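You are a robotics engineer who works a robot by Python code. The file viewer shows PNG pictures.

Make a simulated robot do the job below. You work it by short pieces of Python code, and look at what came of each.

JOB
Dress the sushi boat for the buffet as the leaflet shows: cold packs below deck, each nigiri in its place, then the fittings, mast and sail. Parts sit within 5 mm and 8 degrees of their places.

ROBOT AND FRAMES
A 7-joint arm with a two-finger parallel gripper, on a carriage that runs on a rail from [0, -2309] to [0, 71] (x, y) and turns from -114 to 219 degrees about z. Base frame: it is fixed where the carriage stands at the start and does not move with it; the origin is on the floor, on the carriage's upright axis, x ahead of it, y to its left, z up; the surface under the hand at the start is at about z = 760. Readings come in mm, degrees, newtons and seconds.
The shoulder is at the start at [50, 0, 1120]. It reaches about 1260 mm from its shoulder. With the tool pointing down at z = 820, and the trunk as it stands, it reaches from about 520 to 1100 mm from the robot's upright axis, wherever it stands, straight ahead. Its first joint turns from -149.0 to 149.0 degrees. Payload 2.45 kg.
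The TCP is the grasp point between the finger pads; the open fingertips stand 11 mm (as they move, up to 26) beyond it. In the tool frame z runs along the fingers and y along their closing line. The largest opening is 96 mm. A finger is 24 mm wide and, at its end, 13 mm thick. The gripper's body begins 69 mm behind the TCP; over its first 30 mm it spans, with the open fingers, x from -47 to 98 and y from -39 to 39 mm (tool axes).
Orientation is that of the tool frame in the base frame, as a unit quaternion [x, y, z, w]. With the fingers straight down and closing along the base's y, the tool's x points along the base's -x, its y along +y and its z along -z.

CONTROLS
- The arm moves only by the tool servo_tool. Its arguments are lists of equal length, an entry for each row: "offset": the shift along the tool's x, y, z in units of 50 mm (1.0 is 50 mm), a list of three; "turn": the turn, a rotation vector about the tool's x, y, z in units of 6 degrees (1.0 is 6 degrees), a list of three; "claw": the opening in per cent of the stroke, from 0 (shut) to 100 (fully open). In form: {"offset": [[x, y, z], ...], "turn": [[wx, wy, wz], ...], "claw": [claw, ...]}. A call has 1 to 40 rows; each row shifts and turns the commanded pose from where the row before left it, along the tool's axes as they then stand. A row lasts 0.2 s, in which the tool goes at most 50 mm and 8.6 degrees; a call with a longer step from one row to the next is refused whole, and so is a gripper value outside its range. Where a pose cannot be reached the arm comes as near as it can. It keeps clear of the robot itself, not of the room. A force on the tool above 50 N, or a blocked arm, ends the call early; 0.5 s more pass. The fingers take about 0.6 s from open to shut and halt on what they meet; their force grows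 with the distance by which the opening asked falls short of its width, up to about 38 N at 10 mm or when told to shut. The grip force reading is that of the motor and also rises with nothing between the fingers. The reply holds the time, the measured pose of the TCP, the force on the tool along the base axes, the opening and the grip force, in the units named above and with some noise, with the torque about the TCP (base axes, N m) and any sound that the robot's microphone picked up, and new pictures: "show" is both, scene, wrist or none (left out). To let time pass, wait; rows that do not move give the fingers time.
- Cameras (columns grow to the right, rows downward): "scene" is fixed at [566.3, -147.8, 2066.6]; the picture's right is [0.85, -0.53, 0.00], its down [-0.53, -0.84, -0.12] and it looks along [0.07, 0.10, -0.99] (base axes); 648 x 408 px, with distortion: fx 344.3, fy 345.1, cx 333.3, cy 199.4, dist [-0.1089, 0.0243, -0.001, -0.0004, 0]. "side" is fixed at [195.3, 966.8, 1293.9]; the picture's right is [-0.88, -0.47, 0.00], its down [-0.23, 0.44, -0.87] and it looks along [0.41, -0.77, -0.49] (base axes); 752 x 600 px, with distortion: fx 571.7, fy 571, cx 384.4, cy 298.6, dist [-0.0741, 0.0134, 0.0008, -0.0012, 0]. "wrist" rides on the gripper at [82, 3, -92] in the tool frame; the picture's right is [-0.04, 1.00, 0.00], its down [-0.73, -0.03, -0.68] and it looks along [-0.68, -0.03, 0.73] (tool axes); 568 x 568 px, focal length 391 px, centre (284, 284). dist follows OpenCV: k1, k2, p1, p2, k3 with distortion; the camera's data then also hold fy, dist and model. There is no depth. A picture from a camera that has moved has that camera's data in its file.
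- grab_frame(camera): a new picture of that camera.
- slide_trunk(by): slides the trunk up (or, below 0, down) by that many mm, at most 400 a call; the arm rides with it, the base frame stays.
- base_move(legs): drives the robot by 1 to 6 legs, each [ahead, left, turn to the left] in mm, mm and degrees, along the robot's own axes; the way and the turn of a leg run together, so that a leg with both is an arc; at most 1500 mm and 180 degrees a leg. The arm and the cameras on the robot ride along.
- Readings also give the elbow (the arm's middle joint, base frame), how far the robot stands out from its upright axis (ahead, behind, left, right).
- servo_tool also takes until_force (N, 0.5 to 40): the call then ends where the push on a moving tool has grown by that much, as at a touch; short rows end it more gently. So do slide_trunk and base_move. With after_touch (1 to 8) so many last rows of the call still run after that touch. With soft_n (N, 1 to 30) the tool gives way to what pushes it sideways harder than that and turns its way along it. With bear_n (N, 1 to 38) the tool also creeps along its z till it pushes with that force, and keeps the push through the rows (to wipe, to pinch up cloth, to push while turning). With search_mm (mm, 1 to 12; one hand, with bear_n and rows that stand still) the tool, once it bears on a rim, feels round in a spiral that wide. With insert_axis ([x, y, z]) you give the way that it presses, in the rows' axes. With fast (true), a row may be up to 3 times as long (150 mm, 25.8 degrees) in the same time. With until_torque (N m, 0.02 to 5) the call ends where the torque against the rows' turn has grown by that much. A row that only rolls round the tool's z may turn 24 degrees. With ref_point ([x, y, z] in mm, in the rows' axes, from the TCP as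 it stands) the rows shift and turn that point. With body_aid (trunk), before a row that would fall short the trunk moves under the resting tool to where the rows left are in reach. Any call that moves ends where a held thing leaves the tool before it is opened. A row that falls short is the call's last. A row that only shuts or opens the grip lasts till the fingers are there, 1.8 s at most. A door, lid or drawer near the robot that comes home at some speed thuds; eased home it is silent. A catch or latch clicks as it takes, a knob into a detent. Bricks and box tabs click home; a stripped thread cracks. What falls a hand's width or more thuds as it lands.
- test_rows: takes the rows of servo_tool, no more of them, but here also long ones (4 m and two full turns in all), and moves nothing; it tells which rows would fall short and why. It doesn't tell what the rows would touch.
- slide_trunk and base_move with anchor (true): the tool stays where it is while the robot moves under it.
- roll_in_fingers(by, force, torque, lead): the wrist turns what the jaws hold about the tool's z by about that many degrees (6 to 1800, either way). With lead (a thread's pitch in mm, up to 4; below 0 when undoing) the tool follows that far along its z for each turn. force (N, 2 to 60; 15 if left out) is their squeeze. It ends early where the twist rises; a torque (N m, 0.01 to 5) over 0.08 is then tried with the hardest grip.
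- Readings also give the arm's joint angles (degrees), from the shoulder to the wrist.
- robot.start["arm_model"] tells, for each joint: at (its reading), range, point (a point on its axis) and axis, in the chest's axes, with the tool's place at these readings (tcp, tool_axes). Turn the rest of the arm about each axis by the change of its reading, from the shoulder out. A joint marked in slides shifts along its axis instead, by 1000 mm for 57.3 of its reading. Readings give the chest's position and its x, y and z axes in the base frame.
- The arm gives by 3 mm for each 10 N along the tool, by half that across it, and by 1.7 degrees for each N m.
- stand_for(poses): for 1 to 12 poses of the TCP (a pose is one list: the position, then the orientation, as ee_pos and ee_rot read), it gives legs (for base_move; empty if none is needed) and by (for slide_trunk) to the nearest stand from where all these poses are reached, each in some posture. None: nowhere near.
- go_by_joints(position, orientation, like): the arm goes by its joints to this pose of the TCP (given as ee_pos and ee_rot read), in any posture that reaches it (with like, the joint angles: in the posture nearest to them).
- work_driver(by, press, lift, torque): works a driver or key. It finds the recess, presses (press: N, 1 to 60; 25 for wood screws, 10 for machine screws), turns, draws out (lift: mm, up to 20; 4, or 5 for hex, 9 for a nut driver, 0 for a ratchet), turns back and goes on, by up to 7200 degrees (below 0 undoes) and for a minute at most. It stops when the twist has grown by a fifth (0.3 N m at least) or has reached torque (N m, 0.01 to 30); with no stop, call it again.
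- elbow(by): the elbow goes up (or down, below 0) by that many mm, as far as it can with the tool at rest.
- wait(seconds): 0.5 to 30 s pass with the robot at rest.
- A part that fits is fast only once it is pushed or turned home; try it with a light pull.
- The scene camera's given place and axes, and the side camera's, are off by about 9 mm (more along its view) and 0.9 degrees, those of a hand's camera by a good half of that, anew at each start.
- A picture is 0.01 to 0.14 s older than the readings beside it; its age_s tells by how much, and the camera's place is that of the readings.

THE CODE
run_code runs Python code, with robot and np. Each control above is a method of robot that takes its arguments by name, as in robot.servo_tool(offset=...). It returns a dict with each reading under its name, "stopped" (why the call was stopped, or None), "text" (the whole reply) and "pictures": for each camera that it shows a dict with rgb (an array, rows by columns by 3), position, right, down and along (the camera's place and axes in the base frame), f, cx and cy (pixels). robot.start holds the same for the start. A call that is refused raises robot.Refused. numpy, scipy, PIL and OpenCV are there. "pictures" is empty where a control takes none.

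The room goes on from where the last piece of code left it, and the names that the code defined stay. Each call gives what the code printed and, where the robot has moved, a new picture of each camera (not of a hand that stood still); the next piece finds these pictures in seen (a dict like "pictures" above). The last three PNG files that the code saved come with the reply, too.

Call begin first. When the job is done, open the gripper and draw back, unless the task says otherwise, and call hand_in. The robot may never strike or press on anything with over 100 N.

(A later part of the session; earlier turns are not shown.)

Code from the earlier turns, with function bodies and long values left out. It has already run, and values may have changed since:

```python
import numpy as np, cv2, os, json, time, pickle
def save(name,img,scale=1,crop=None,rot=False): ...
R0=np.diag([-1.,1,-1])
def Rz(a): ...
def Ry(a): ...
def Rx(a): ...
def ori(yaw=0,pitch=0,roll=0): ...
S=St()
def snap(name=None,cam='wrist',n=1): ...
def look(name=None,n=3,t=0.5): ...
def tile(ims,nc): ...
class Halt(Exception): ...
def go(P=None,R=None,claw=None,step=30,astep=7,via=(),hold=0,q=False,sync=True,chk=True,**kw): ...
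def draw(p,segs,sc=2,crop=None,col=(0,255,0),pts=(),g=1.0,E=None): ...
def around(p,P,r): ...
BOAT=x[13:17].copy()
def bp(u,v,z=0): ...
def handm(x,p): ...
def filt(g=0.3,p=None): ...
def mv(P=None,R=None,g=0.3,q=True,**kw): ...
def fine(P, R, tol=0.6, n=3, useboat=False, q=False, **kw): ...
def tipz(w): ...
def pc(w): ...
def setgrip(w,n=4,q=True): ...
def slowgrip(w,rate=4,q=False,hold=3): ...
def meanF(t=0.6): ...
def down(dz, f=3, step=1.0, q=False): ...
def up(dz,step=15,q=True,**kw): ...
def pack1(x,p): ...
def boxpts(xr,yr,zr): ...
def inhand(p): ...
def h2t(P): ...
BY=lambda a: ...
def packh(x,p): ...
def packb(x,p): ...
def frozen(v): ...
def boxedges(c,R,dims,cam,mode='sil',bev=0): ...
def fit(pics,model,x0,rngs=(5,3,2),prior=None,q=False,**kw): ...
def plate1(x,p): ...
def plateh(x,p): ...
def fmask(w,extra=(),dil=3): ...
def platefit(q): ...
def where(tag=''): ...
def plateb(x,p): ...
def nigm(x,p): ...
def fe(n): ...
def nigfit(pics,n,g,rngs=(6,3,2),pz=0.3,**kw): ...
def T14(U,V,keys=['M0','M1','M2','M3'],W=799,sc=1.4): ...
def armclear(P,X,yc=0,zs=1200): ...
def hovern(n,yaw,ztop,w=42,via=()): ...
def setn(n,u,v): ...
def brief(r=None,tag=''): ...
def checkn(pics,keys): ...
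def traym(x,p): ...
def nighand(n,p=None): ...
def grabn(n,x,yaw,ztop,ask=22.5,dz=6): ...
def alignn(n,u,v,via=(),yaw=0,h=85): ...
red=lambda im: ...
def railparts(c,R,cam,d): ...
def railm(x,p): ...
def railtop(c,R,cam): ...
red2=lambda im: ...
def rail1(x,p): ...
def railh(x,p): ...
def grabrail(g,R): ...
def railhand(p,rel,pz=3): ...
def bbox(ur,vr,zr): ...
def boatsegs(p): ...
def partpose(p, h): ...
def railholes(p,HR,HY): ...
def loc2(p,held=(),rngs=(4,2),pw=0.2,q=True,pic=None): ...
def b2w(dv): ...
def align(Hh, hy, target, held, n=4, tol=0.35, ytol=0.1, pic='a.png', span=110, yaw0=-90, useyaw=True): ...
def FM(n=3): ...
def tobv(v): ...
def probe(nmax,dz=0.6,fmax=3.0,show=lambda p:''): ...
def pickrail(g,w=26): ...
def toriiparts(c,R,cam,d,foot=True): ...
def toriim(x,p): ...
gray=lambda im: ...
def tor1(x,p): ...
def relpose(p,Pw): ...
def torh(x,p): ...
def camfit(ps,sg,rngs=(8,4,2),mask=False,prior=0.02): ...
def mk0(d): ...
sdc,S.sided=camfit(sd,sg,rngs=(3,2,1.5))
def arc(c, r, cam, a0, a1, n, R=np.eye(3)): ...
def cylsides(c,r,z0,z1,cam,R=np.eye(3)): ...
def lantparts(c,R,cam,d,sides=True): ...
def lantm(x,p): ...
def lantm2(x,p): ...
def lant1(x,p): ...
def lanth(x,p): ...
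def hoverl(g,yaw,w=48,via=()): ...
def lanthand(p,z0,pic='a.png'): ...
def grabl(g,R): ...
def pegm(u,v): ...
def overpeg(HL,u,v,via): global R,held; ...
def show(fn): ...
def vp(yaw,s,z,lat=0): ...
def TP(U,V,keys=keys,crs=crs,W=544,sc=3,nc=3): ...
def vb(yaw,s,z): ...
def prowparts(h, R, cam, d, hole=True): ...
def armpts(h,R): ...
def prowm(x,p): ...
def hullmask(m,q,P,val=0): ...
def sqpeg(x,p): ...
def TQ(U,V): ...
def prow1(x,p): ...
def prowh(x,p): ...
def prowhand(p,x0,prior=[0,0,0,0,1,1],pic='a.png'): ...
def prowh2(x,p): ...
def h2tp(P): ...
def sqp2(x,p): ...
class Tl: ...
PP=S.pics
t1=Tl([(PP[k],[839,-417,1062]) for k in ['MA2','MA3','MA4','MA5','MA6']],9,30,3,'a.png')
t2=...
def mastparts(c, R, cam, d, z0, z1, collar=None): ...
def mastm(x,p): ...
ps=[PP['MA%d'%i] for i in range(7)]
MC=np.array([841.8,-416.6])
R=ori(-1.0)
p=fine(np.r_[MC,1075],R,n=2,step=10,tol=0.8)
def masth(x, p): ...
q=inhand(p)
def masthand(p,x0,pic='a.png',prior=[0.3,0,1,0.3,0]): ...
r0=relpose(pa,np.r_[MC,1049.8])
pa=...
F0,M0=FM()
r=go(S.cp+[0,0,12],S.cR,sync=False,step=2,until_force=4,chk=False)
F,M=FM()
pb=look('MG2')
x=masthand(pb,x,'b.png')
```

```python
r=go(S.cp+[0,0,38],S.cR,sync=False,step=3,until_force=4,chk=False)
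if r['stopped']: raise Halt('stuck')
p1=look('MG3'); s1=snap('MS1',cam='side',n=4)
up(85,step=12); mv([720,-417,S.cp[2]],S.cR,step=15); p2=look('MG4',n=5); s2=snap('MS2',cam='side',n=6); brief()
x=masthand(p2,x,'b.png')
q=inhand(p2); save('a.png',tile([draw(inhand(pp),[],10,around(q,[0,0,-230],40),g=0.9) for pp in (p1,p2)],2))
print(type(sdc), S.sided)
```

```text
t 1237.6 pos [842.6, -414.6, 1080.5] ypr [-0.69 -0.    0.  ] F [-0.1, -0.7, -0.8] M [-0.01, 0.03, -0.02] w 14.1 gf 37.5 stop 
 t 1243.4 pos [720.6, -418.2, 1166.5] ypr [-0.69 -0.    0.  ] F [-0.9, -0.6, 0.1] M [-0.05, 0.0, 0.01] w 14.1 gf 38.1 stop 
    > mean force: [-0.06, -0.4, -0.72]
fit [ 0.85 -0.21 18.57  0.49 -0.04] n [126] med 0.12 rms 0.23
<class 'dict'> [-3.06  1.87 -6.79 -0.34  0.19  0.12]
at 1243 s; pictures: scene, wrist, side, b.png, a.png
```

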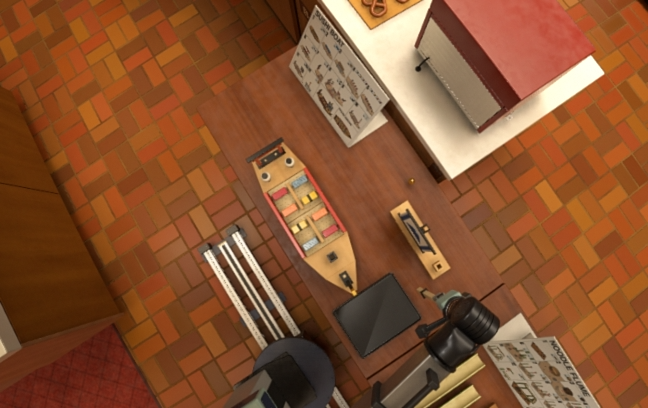

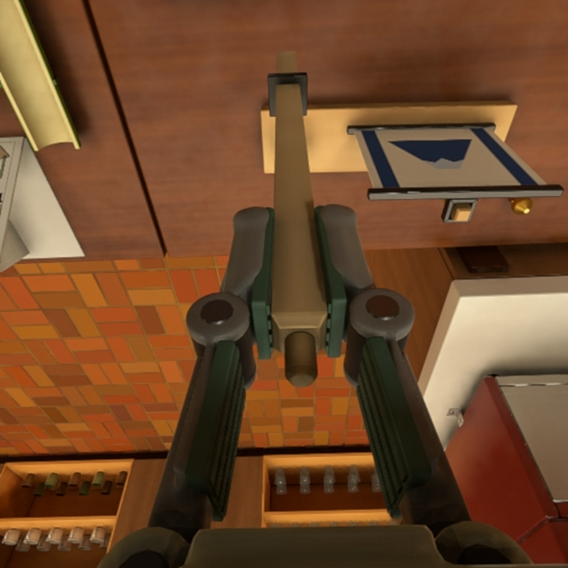

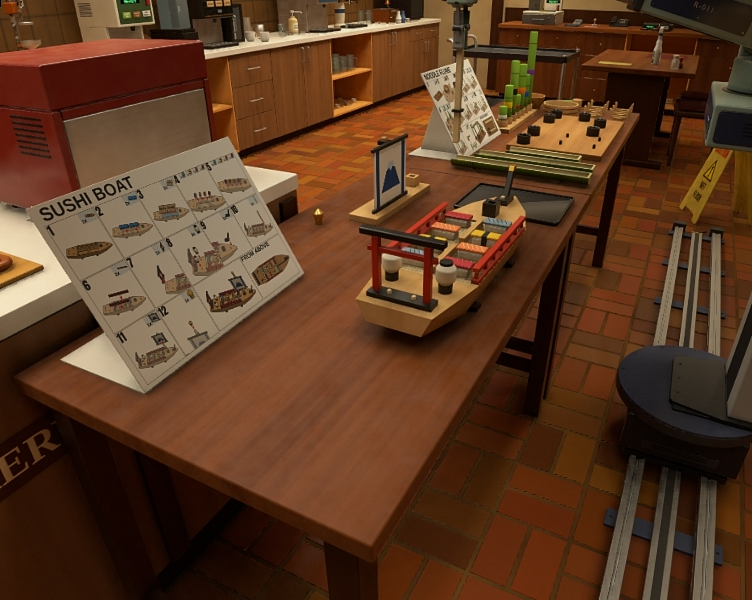

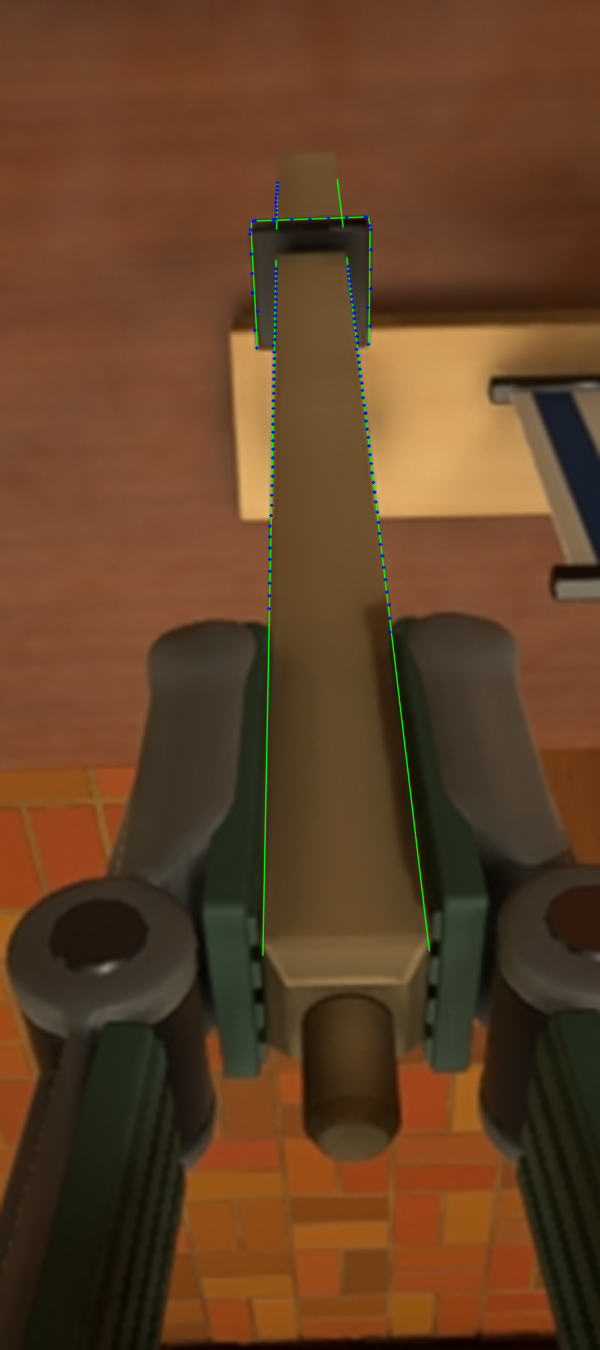

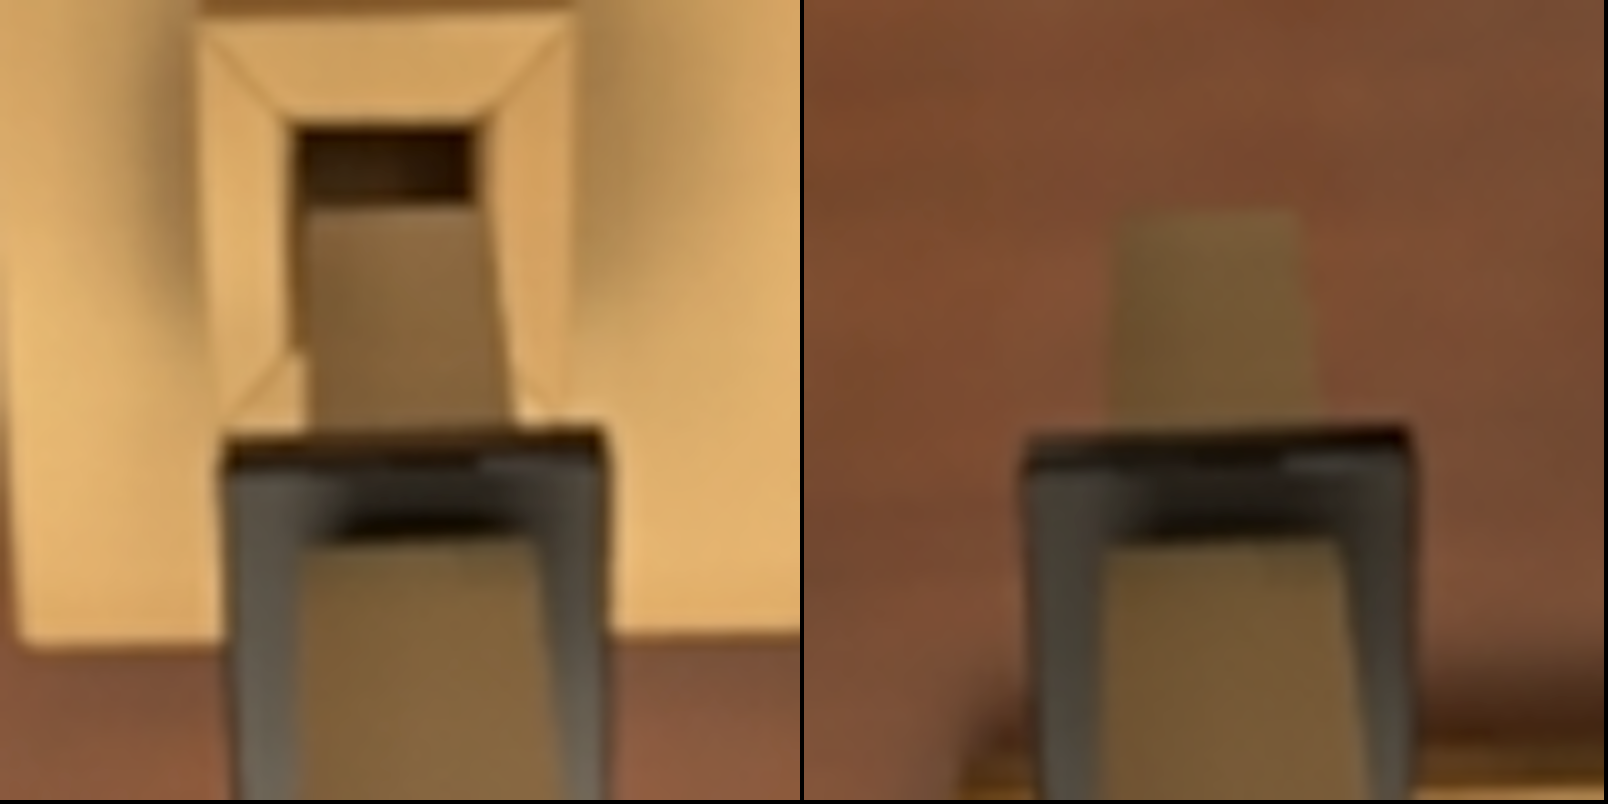

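```python
def masth2(x,p):
    R_=Ry(x[3])@Rx(x[4]); c=np.array(x[:3]); cam=p['position']; L=x[5]
    sg=mastparts(c,R_,cam,14.0,-185,-1)
    sg+=[(c+R_@[-7,s*7,-L+2],c+R_@[-7,s*7,-215]) for s in (1,-1)]
    sg+=[s for s in boxedges(c+R_@[0,0,-191],R_,[23.5,23.5,6],cam,mode='sil') if (s[0]+s[1])[0]/2-(c+R_@[0,0,-191])[0]<5]
    sg+=[(c+R_@[-7,-6,0],c+R_@[-7,6,0]),(c+R_@[-7,-6,-L],c+R_@[-7,6,-L]),(c+R_@[-7,-6,-188],c+R_@[-7,6,-188])]
    return sg
def masthand2(p,x0,pic='a.png',prior=[0,0,3,0,0,0]):
    q=inhand(p); m=fmask(p['w'],dil=1); m[300:340,278:322]=255; q['mask']=m
    x=fit([q],masth2,x0,rngs=(4,2),minG=2,ds=1.5,trim=0.03,prior=prior)
    if pic: save(pic,draw(q,masth2(x,q),4,(214,20,364,400),E=S.Es[0]))
    return x
x=masthand2(p1,[-0.5,-0.3,18.3,0.1,0,272],pic='b.png'); x2=masthand2(p2,x,pic=None)
MH=x.copy(); HM=x[:3]+Ry(x[3])@Rx(x[4])@[0,0,-273.8]; print(HM)
held=[h2tp([HM+[a,b,c] for a in(-8,8) for b in(-8,8) for c in(-2,292)]),h2tp([HM+[a,b,c] for a in(-13,13) for b in(-13,13) for c in(78,88)])]
R=BY(0); t=bp(185,0,70)-R@R0.T@HM; print(t)
mv(t+[0,0,12],R,via=[(np.array([660,-200,1167.]),S.cR)],step=15); mv(t,R,step=6)
p=loc2(look('MI0',n=4),held,q=False,pic='a.png',rngs=(8,4,2)); print(partpose(p,HM)); brief()
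```

```text
fit [ -0.53  -0.19  18.33   0.07  -0.06 271.34] n [309] med 0.1 rms 0.43
fit [  0.81  -0.22  18.33   0.47  -0.03 267.48] n [309] med 0.11 rms 0.23
[  -0.84   -0.48 -255.47]
[ 537.59 -170.64 1154.54]
loc d [ 0.68  1.14 -1.14 -0.94 -0.31 -0.24] n 273 med 0.22
[185.33   0.46  68.85]
 t 1251.3 pos [537.3, -171.9, 1154.6] ypr [-0.69 -0.    0.  ] F [0.3, 0.2, 0.1] M [-0.01, 0.0, 0.0] w 14.1 gf 37.9 stop 
    > mean force: [-0.24, 0.52, -0.3]
at 1251 s; pictures: scene, wrist, side, b.png, a.png
```

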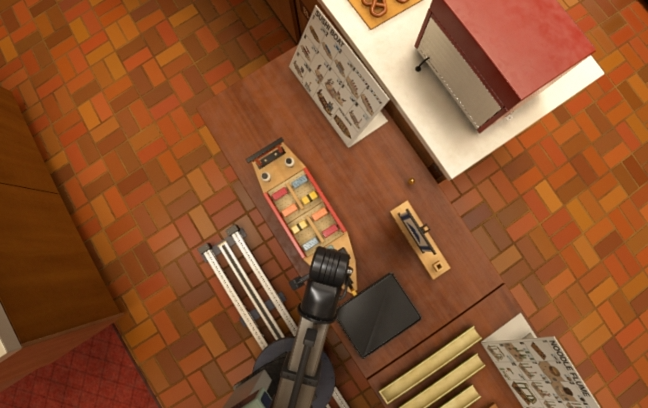

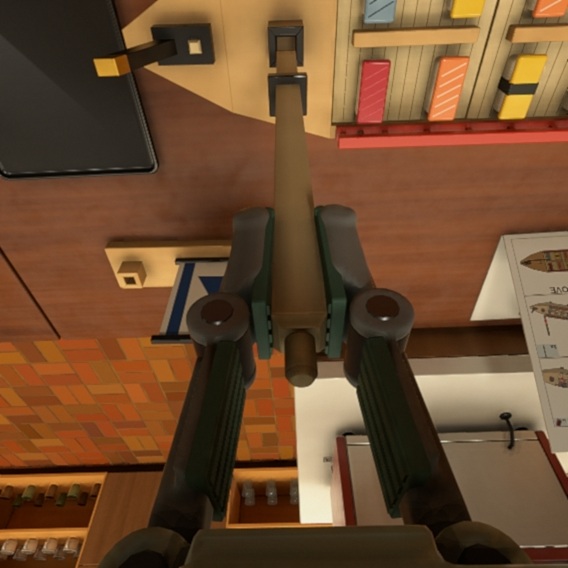

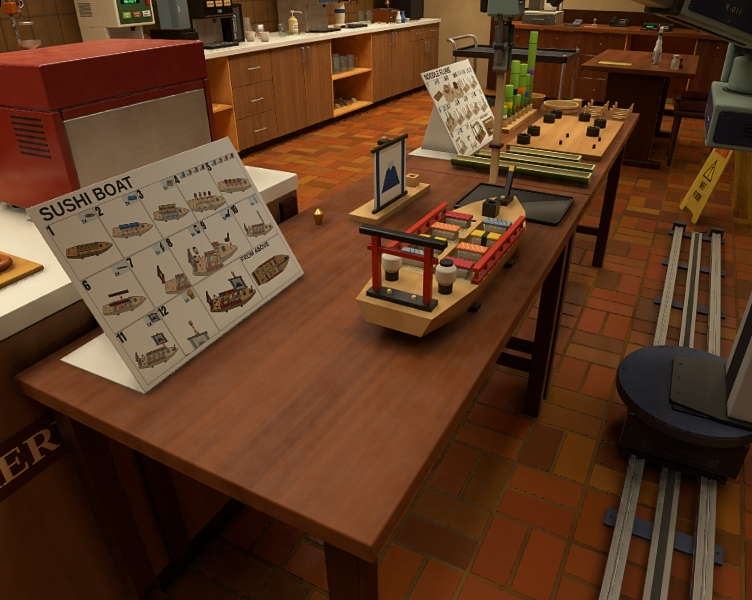

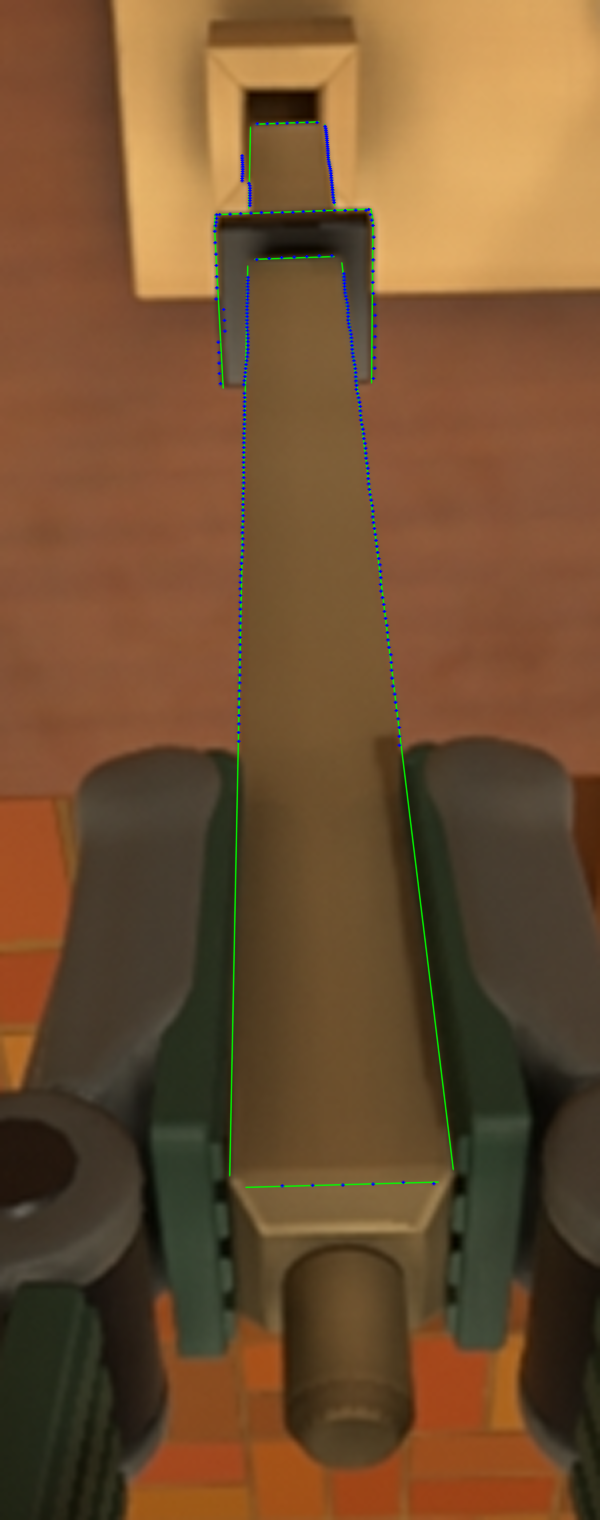

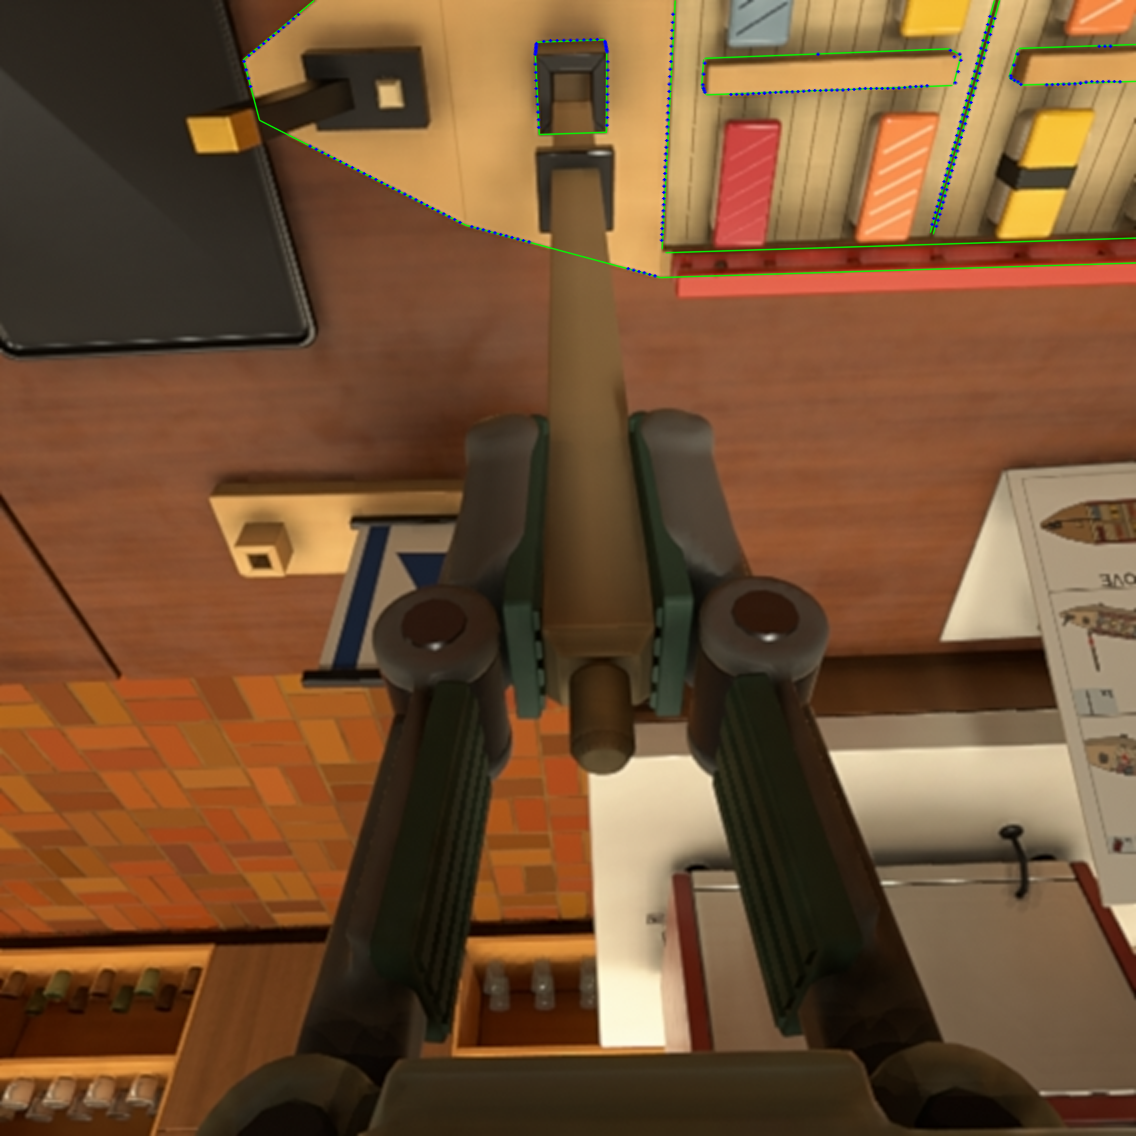

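```python
mv(S.cp+[0,0,-34],S.cR,g=0,step=6)
p=align(HM,0,np.array([185,0,33.5]),held,n=5,yaw0=0,tol=0.45,ytol=0.5)
x=masthand2(p,MH,pic=None)
save('b.png',draw(p,[],10,around(p,bp(185,0,30),50),g=0.8))
F0,M0=FM(); p,hit=probe(12,dz=0.9,fmax=2,show=lambda p:partpose(p,HM)); print(hit)
save('c.png',draw(p,[],10,around(p,bp(185,0,30),50),g=0.8))
```

```text
err [-0.09  0.63  1.45] yaw 0.12 tilt [-0.03 -0.21] d [ 0.02  1.43 -0.61] 311
 err [0.8  0.12 0.18] yaw 0.12 tilt [ 0.05 -0.18] d [-0.56  2.12  0.15] 310
 err [ 0.27 -0.69  0.11] yaw 0.12 tilt [ 0.02 -0.18] d [-0.01  1.65 -1.24] 306
 err [-0.65  0.73  0.69] yaw -0.37 tilt [-0.04 -0.19] d [-0.5   1.27 -0.87] 312
 err [-0.64  0.68  0.56] yaw 0.13 tilt [ 0.01 -0.19] d [-0.65  0.37 -0.99] 314
 err [-0.17 -0.32  0.33] yaw 0.13 tilt [-0.  -0.2] d [-0.04  1.9  -0.21] 310
fit [ -1.11  -0.28  18.24  -0.2   -0.03 273.71] n [327] med 0.16 rms 0.36
0 F(u,v,z) [ 0.17  0.25 -0.06] M [-0.002 -0.01   0.007] [184.85  -0.33  32.72]
1 F(u,v,z) [ 0.15  0.04 -0.17] M [-0.022 -0.005  0.007] [184.87  -0.31  31.63]
2 F(u,v,z) [-0.04  0.3  -0.09] M [0.003 0.    0.017] [185.25   0.19  30.7 ]
3 F(u,v,z) [-0.15  0.16 -0.09] M [-0.007 -0.01   0.027] [185.21   0.21  29.62]
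4 F(u,v,z) [ 0.04  0.12 -0.11] M [ 0.033 -0.005  0.002] [185.22   0.19  29.62]
5 F(u,v,z) [ 0.14  0.15 -0.23] M [ 0.003 -0.005  0.007] [185.25   0.23  28.52]
6 F(u,v,z) [-0.04  0.16 -0.2 ] M [-0.037  0.02   0.002] [184.91  -0.35  28.26]
7 F(u,v,z) [ 0.03  0.13 -0.03] M [ 0.018 -0.005 -0.003] [184.91  -0.34  27.2 ]
8 F(u,v,z) [-0.03  0.    0.11] M [-0.002  0.015 -0.003] [184.88  -0.3   26.14]
9 F(u,v,z) [ 0.13  0.49 -0.04] M [ 0.013  0.035 -0.013] [184.91  -0.32  25.04]
10 F(u,v,z) [0.23 0.1  0.05] M [-0.017 -0.015  0.017] [184.87  -0.25  23.96]
11 F(u,v,z) [0.13 0.13 0.02] M [-0.007  0.02   0.037] [184.9   -0.27  24.03]
False
at 1278 s; pictures: scene, wrist, side, a.png, b.png, c.png
```

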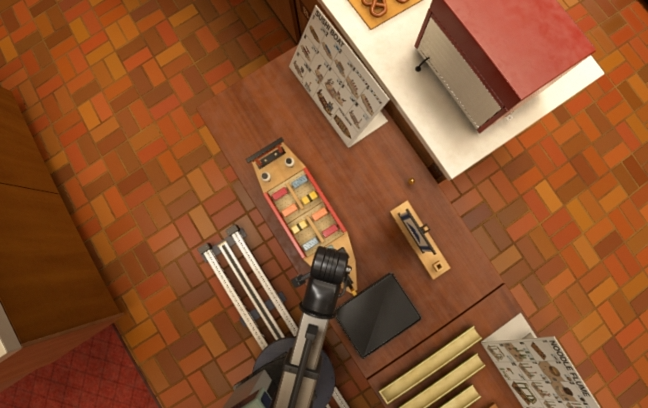

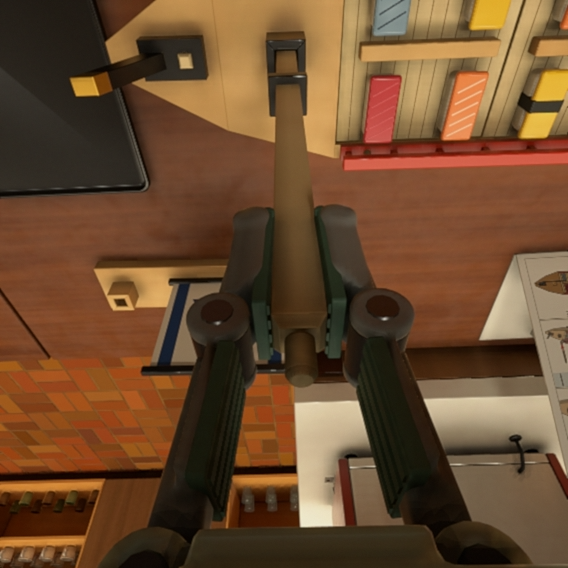

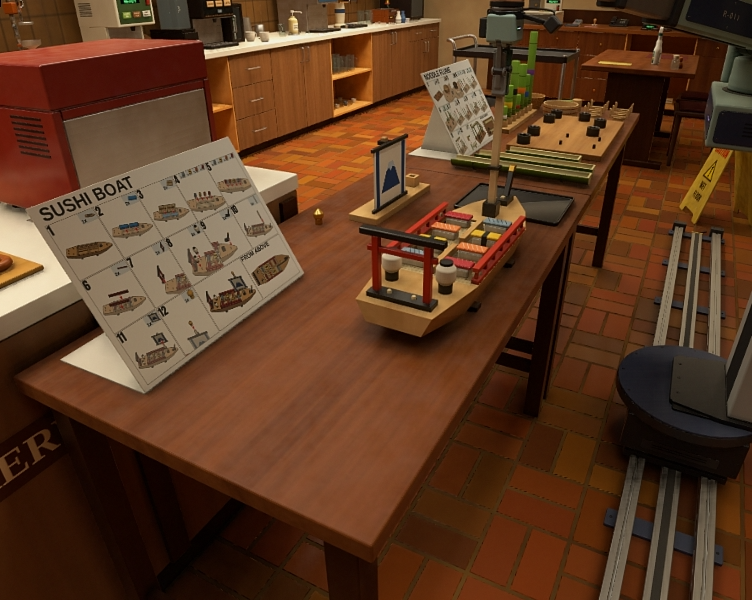

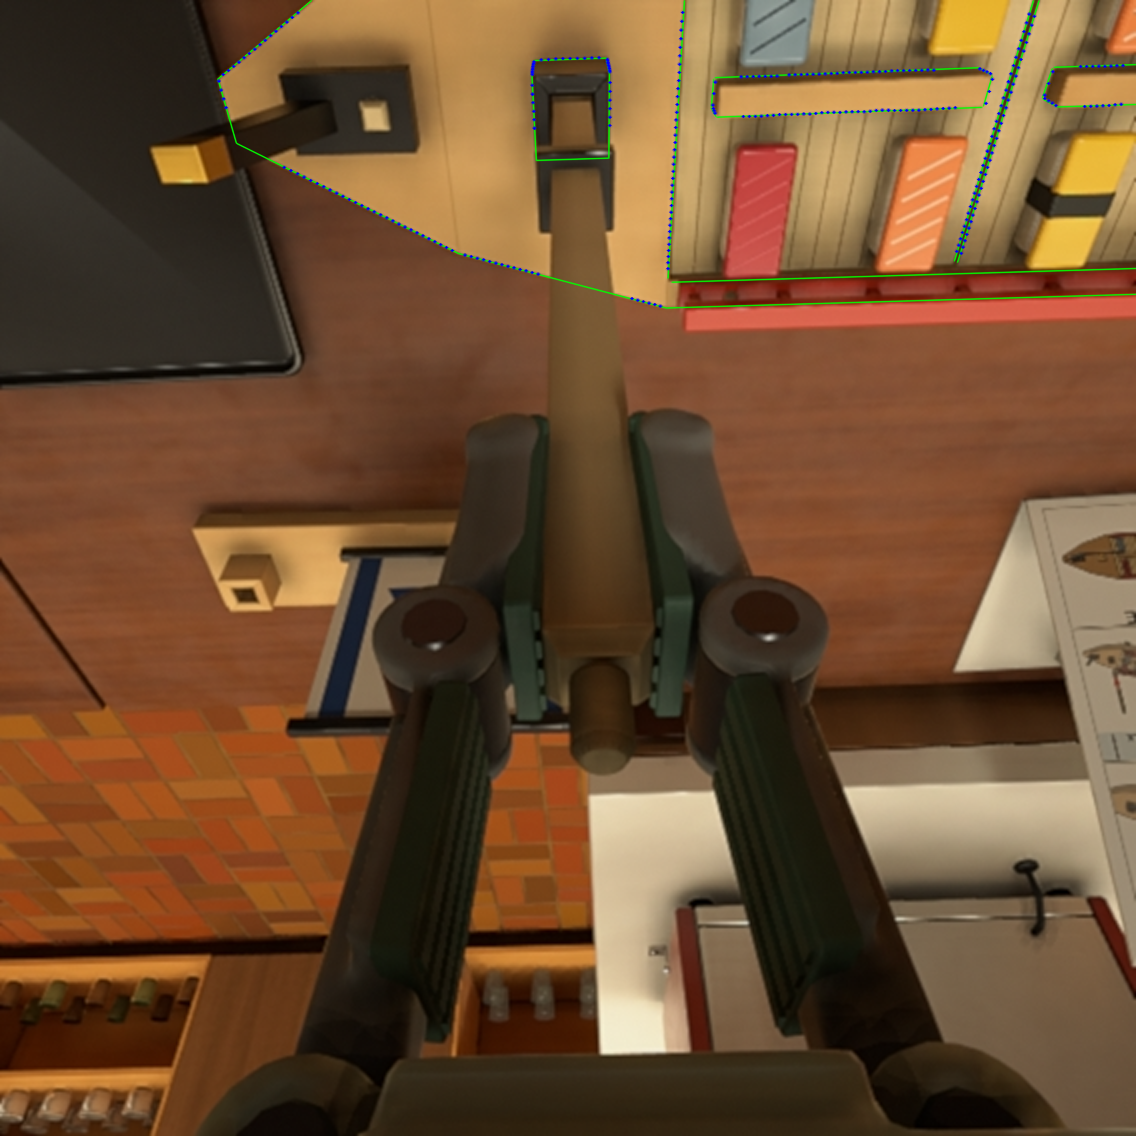

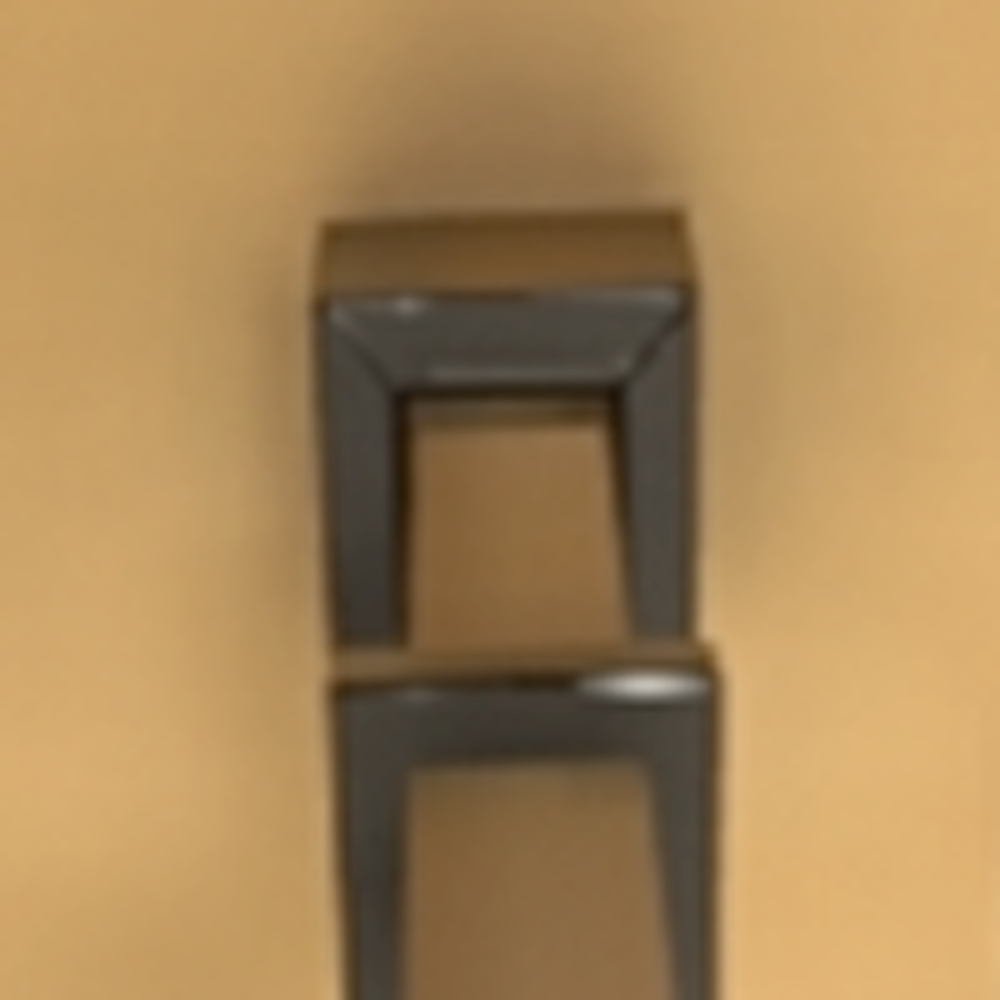

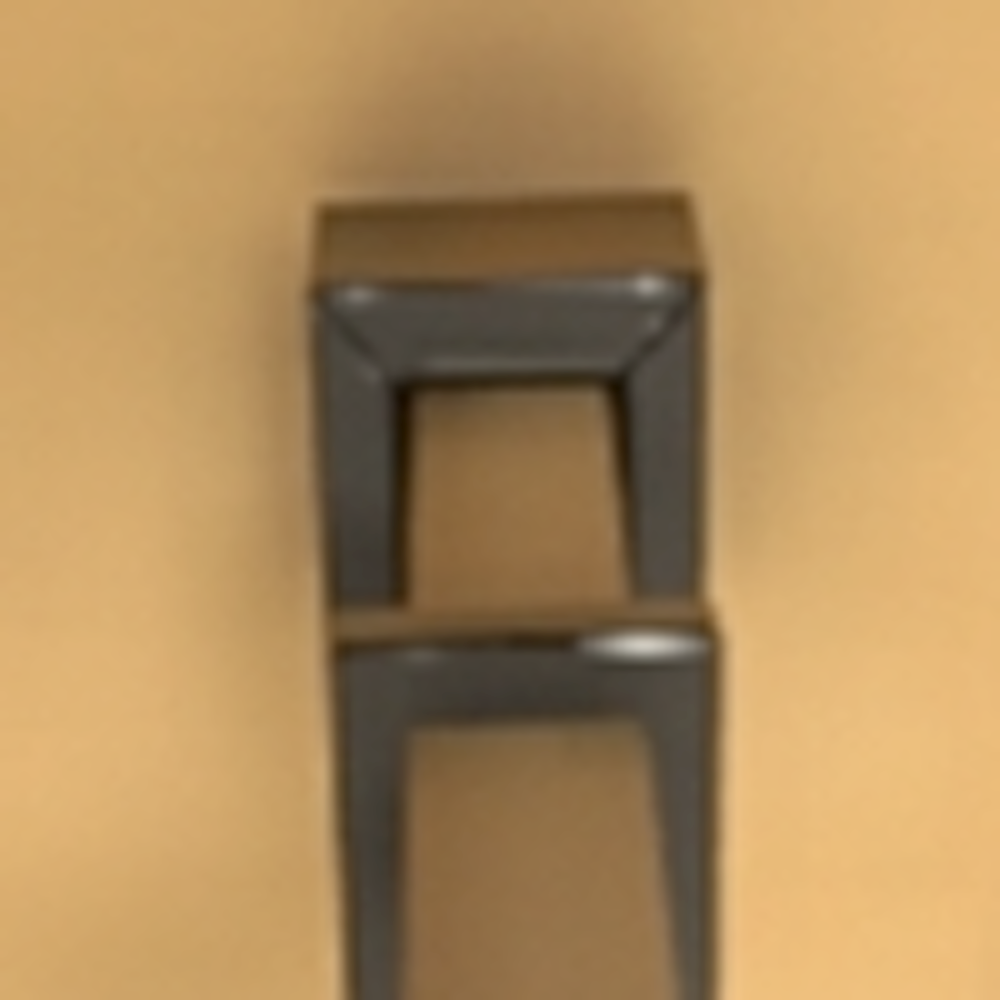

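```python
down(32,f=3,step=0.8); F,M=FM(); p=loc2(look(n=3),held); c=partpose(p,HM); print(tobv(F-F0),M-M0,c, 'top',partpose(p,MH[:3]))
x=masthand2(p,MH,pic=None)
```

```text
t 1285.3 pos [536.4, -171.2, 1083.6] ypr [-0.69 -0.    0.11] F [-0.2, 0.1, 0.4] M [0.05, 0.0, -0.02] w 14.1 gf 38.1 stop stopped in row 34: the force on the tool changed by as much as was ask
[0.01 0.08 0.15] [-0.05  0.03 -0.  ] [184.54   0.05  -1.57] top [183.03   0.29 272.22]
fit [ -0.99  -0.27  18.1   -0.19  -0.03 278.13] n [287] med 0.17 rms 0.41
at 1287 s; pictures: scene, wrist, side
```

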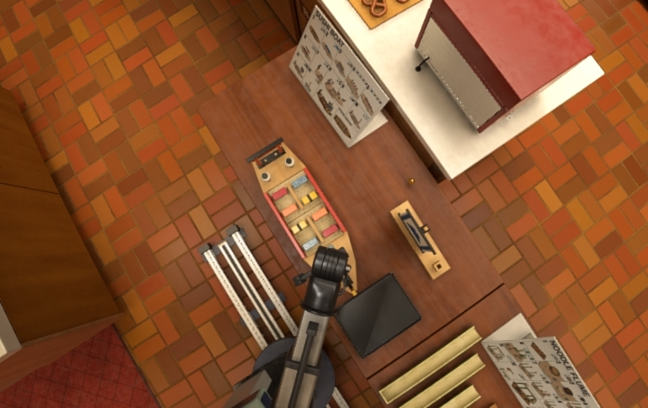

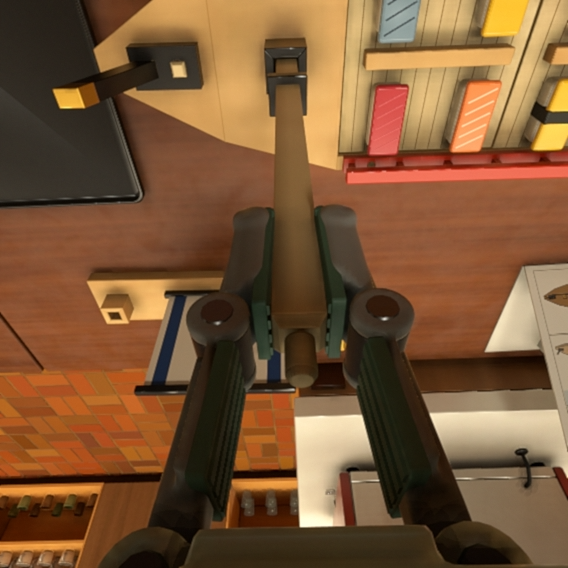

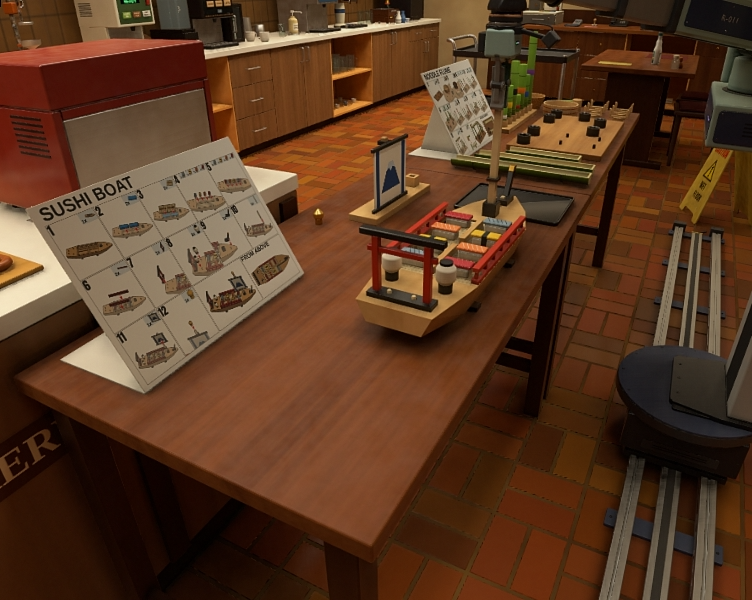

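```python
mv(S.cp+b2w(np.array([1.0,0,0])),S.cR,g=0,chk=False)
slowgrip(12,rate=3,hold=1,q=True); slowgrip(22,rate=1.5,q=True); slowgrip(44,rate=4); held=()
pa=look('MJ0'); up(30,step=6); pb=look('MJ1'); up(50,step=10); pc_=look('MJ2'); brief()
mastbox=bbox([170,200],[-15,15],[32,290])
def mastb(x,p):
    # x: foot u,v, lean about world y, about world x, shoulder height
    R_=Ry(x[2])@Rx(x[3])@Rz(BOAT[2]); c=bp(x[0],x[1],0)+R_@[0,0,x[4]]; cam=p['position']
    sg=mastparts(c,R_,cam,14.0,-185,-1)
    sg+=[s for s in boxedges(c+R_@[0,0,-191],R_,[23.5,23.5,6],cam,mode='sil') if ((s[0]+s[1])/2-(c+R_@[0,0,-191]))@unit2(c-cam)<5]
    n=R_.T@(cam-c); 
    if abs(n[0])>abs(n[1]): s=np.sign(n[0]); sg.append((c+R_@[7*s,-6,0],c+R_@[7*s,6,0]))
    else: s=np.sign(n[1]); sg.append((c+R_@[-6,7*s,0],c+R_@[6,7*s,0]))
    return sg
def unit2(v): v=np.array([v[0],v[1],0.]); return v/np.linalg.norm(v)
def locm(p,held=(),**kw):
    S.occ.append(bbox([175,195],[-10,10],[32,290])); S.occ.append(bbox([171,199],[-14,14],[76,88]))
    try: o=loc2(p,held,**kw)
    finally: S.occ=S.occ[:-2]
    o['mask']=fmask(p['w'],held,dil=1); return o
ps=[locm(p) for p in (pa,pb,pc_)]
for p in ps: x=fit([p],mastb,[185,0,0,0,272],rngs=(5,3,2),minG=2,ds=2,trim=0.03,prior=[2,2,0,0,2])
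x=fit(ps,mastb,[185,0,0,0,272],rngs=(5,3,2),minG=2,ds=2,trim=0.03,prior=[1,1,0,0,0])
save('a.png',tile([draw(p,mastb(x,p),3,(204,0,364,400),E=E) for p,E in zip(ps,S.Es)],3))
```

```text
t 1293.3 pos [537.4, -171.1, 1083.5] ypr [-0.69 -0.    0.11] F [0.4, 0.3, 0.3] M [0.02, 0.0, 0.02] w 43.8 gf 0.1 stop 
    > mean force: [0.05, 0.04, -0.12]
 t 1297.7 pos [536.5, -172.3, 1162.7] ypr [-0.69 -0.    0.11] F [-0.4, 0.6, 0.2] M [0.01, 0.02, 0.01] w 43.8 gf 0.1 stop 
    > mean force: [-0.11, 0.02, 0.41]
Traceback (most recent call last):
  File "code121", line 21, in <module>
    for p in ps: x=fit([p],mastb,[185,0,0,0,272],rngs=(5,3,2),minG=2,ds=2,trim=0.03,prior=[2,2,0,0,2])
                   ~~~^^^^^^^^^^^^^^^^^^^^^^^^^^^^^^^^^^^^^^^^^^^^^^^^^^^^^^^^^^^^^^^^^^^^^^^^^^^^^^^^
IndexError: index 7 is out of bounds for axis 0 with size 7
at 1298 s; pictures: scene, wrist, side
```

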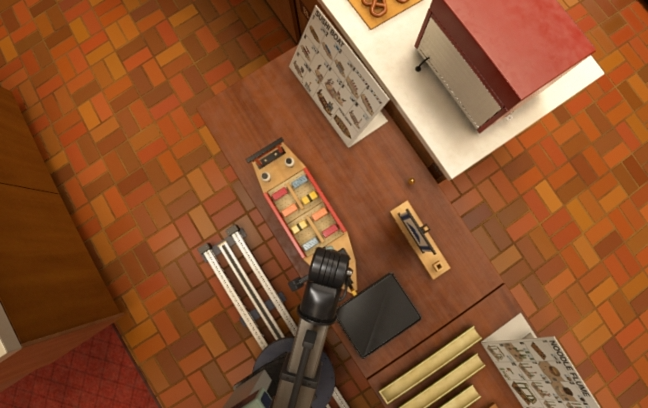

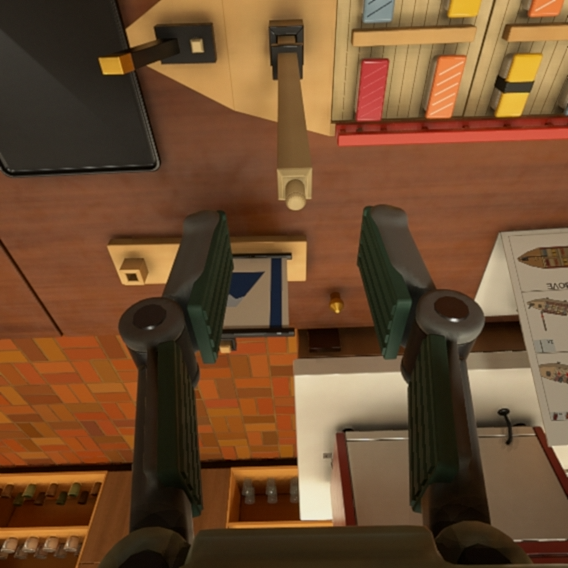

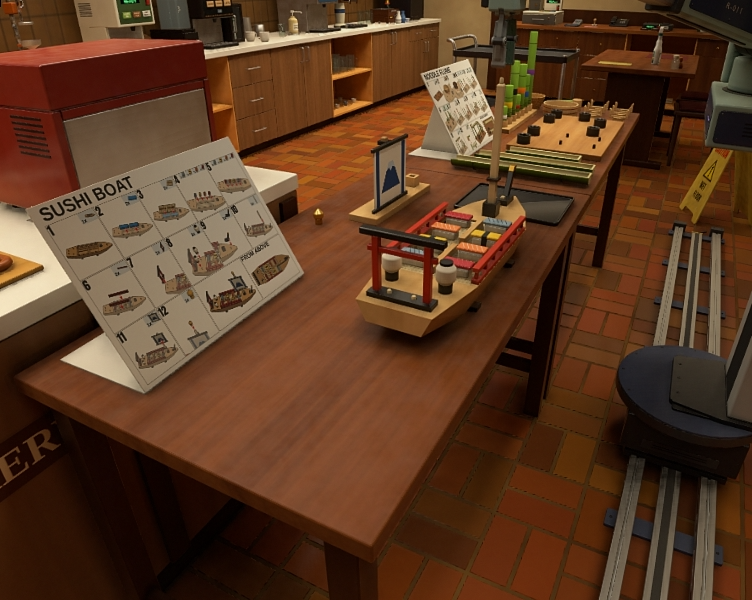

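```python
def sqside(c,R_,h,z0,z1,cam0):
    # outline edges of an upright square bar, chosen by the nominal view cam0 (in the bar's frame)
    cs=[np.array([a*h,b*h]) for a in(1,-1) for b in(1,-1)]; d=-np.array(cam0[:2])
    an=[np.arctan2(np.cross(np.r_[d,0],np.r_[k+d,0])[2],d@(k+d)) for k in cs]
    return [(c+R_@[k[0],k[1],z0],c+R_@[k[0],k[1],z1]) for k in (cs[int(np.argmin(an))],cs[int(np.argmax(an))])]
def sqnear(c,R_,h,z,cam0,t=1):
    o=[]
    if abs(cam0[0])>h+15: s=np.sign(cam0[0]); o.append((c+R_@[h*s,-h+t,z],c+R_@[h*s,h-t,z]))
    if abs(cam0[1])>h+15: s=np.sign(cam0[1]); o.append((c+R_@[-h+t,h*s,z],c+R_@[h-t,h*s,z]))
    return o
def mastb(x,p):
    R_=Ry(x[2])@Rx(x[3])@Rz(BOAT[2]); c=bp(x[0],x[1],0)+R_@[0,0,x[4]]; c0=Rz(-BOAT[2])@(p['position']-bp(185,0,0))
    return sqside(c,R_,7,-185,-1,c0)+sqnear(c,R_,7,0,c0)+sqnear(c,R_,11.75,-194,c0)+sqnear(c,R_,7,-188,c0)
mv(bp(160,0,340),BY(-90),claw=100); pd=look('MJ3')
ps=[locm(p) for p in (pa,pb,pc_,pd)]
for p in ps: x=fit([p],mastb,[185,0,0,0,272],rngs=(5,3,2),minG=2,ds=2,trim=0.03,prior=[2,2,0,0,2])
x=fit(ps,mastb,[185,0,0,0,272],rngs=(5,3,2),minG=2,ds=2,trim=0.03,prior=[1,1,0,0,0]); MB=x.copy()
save('b.png',tile([draw(p,mastb(x,p),2.5,(204,0,364,400),E=E) for p,E in zip(ps,S.Es)],4))
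# the sail, from the robot's side, from both ends and from behind
mv([740,-261,1010],ori(0),via=[(np.array([680,-200,1170.]),ori(-45)),(np.array([740,-261,1100.]),ori(0))]); look('SA0')
mv([825,-261,1000],ori(0)); look('SA1')
mv([838,-215,990],ori(-90)); look('SA2')
mv([838,-265,985],ori(-90)); look('SA3')
mv([900,-215,985],ori(-110)); look('SA4'); brief()
save('a.png',tile([S.pics['SA%d'%k]['rgb'] for k in range(5)],3)[:,:1712])
```

```text
fit [185.01   0.27  -0.01  -0.29 271.5 ] n [199] med 0.12 rms 0.36
fit [184.99   0.58  -0.13  -0.23 271.34] n [198] med 0.15 rms 0.35
fit [184.99   0.19  -0.15  -0.15 271.72] n [196] med 0.19 rms 0.31
fit [185.4   -0.07  -0.1   -0.25 272.95] n [182] med 0.34 rms 0.71
fit [185.04   0.22  -0.19  -0.25 272.32] n [196, 195, 192, 184] med 0.33 rms 0.58
 t 1317.3 pos [899.6, -215.5, 985.2] ypr [-109.7     0.06   -0.32] F [1.3, -0.5, 0.7] M [-0.01, 0.01, -0.03] w 96.1 gf 0.1 stop 
    > mean force: [0.04, -0.11, 0.05]
at 1317 s; pictures: scene, wrist, side, b.png, a.png
```

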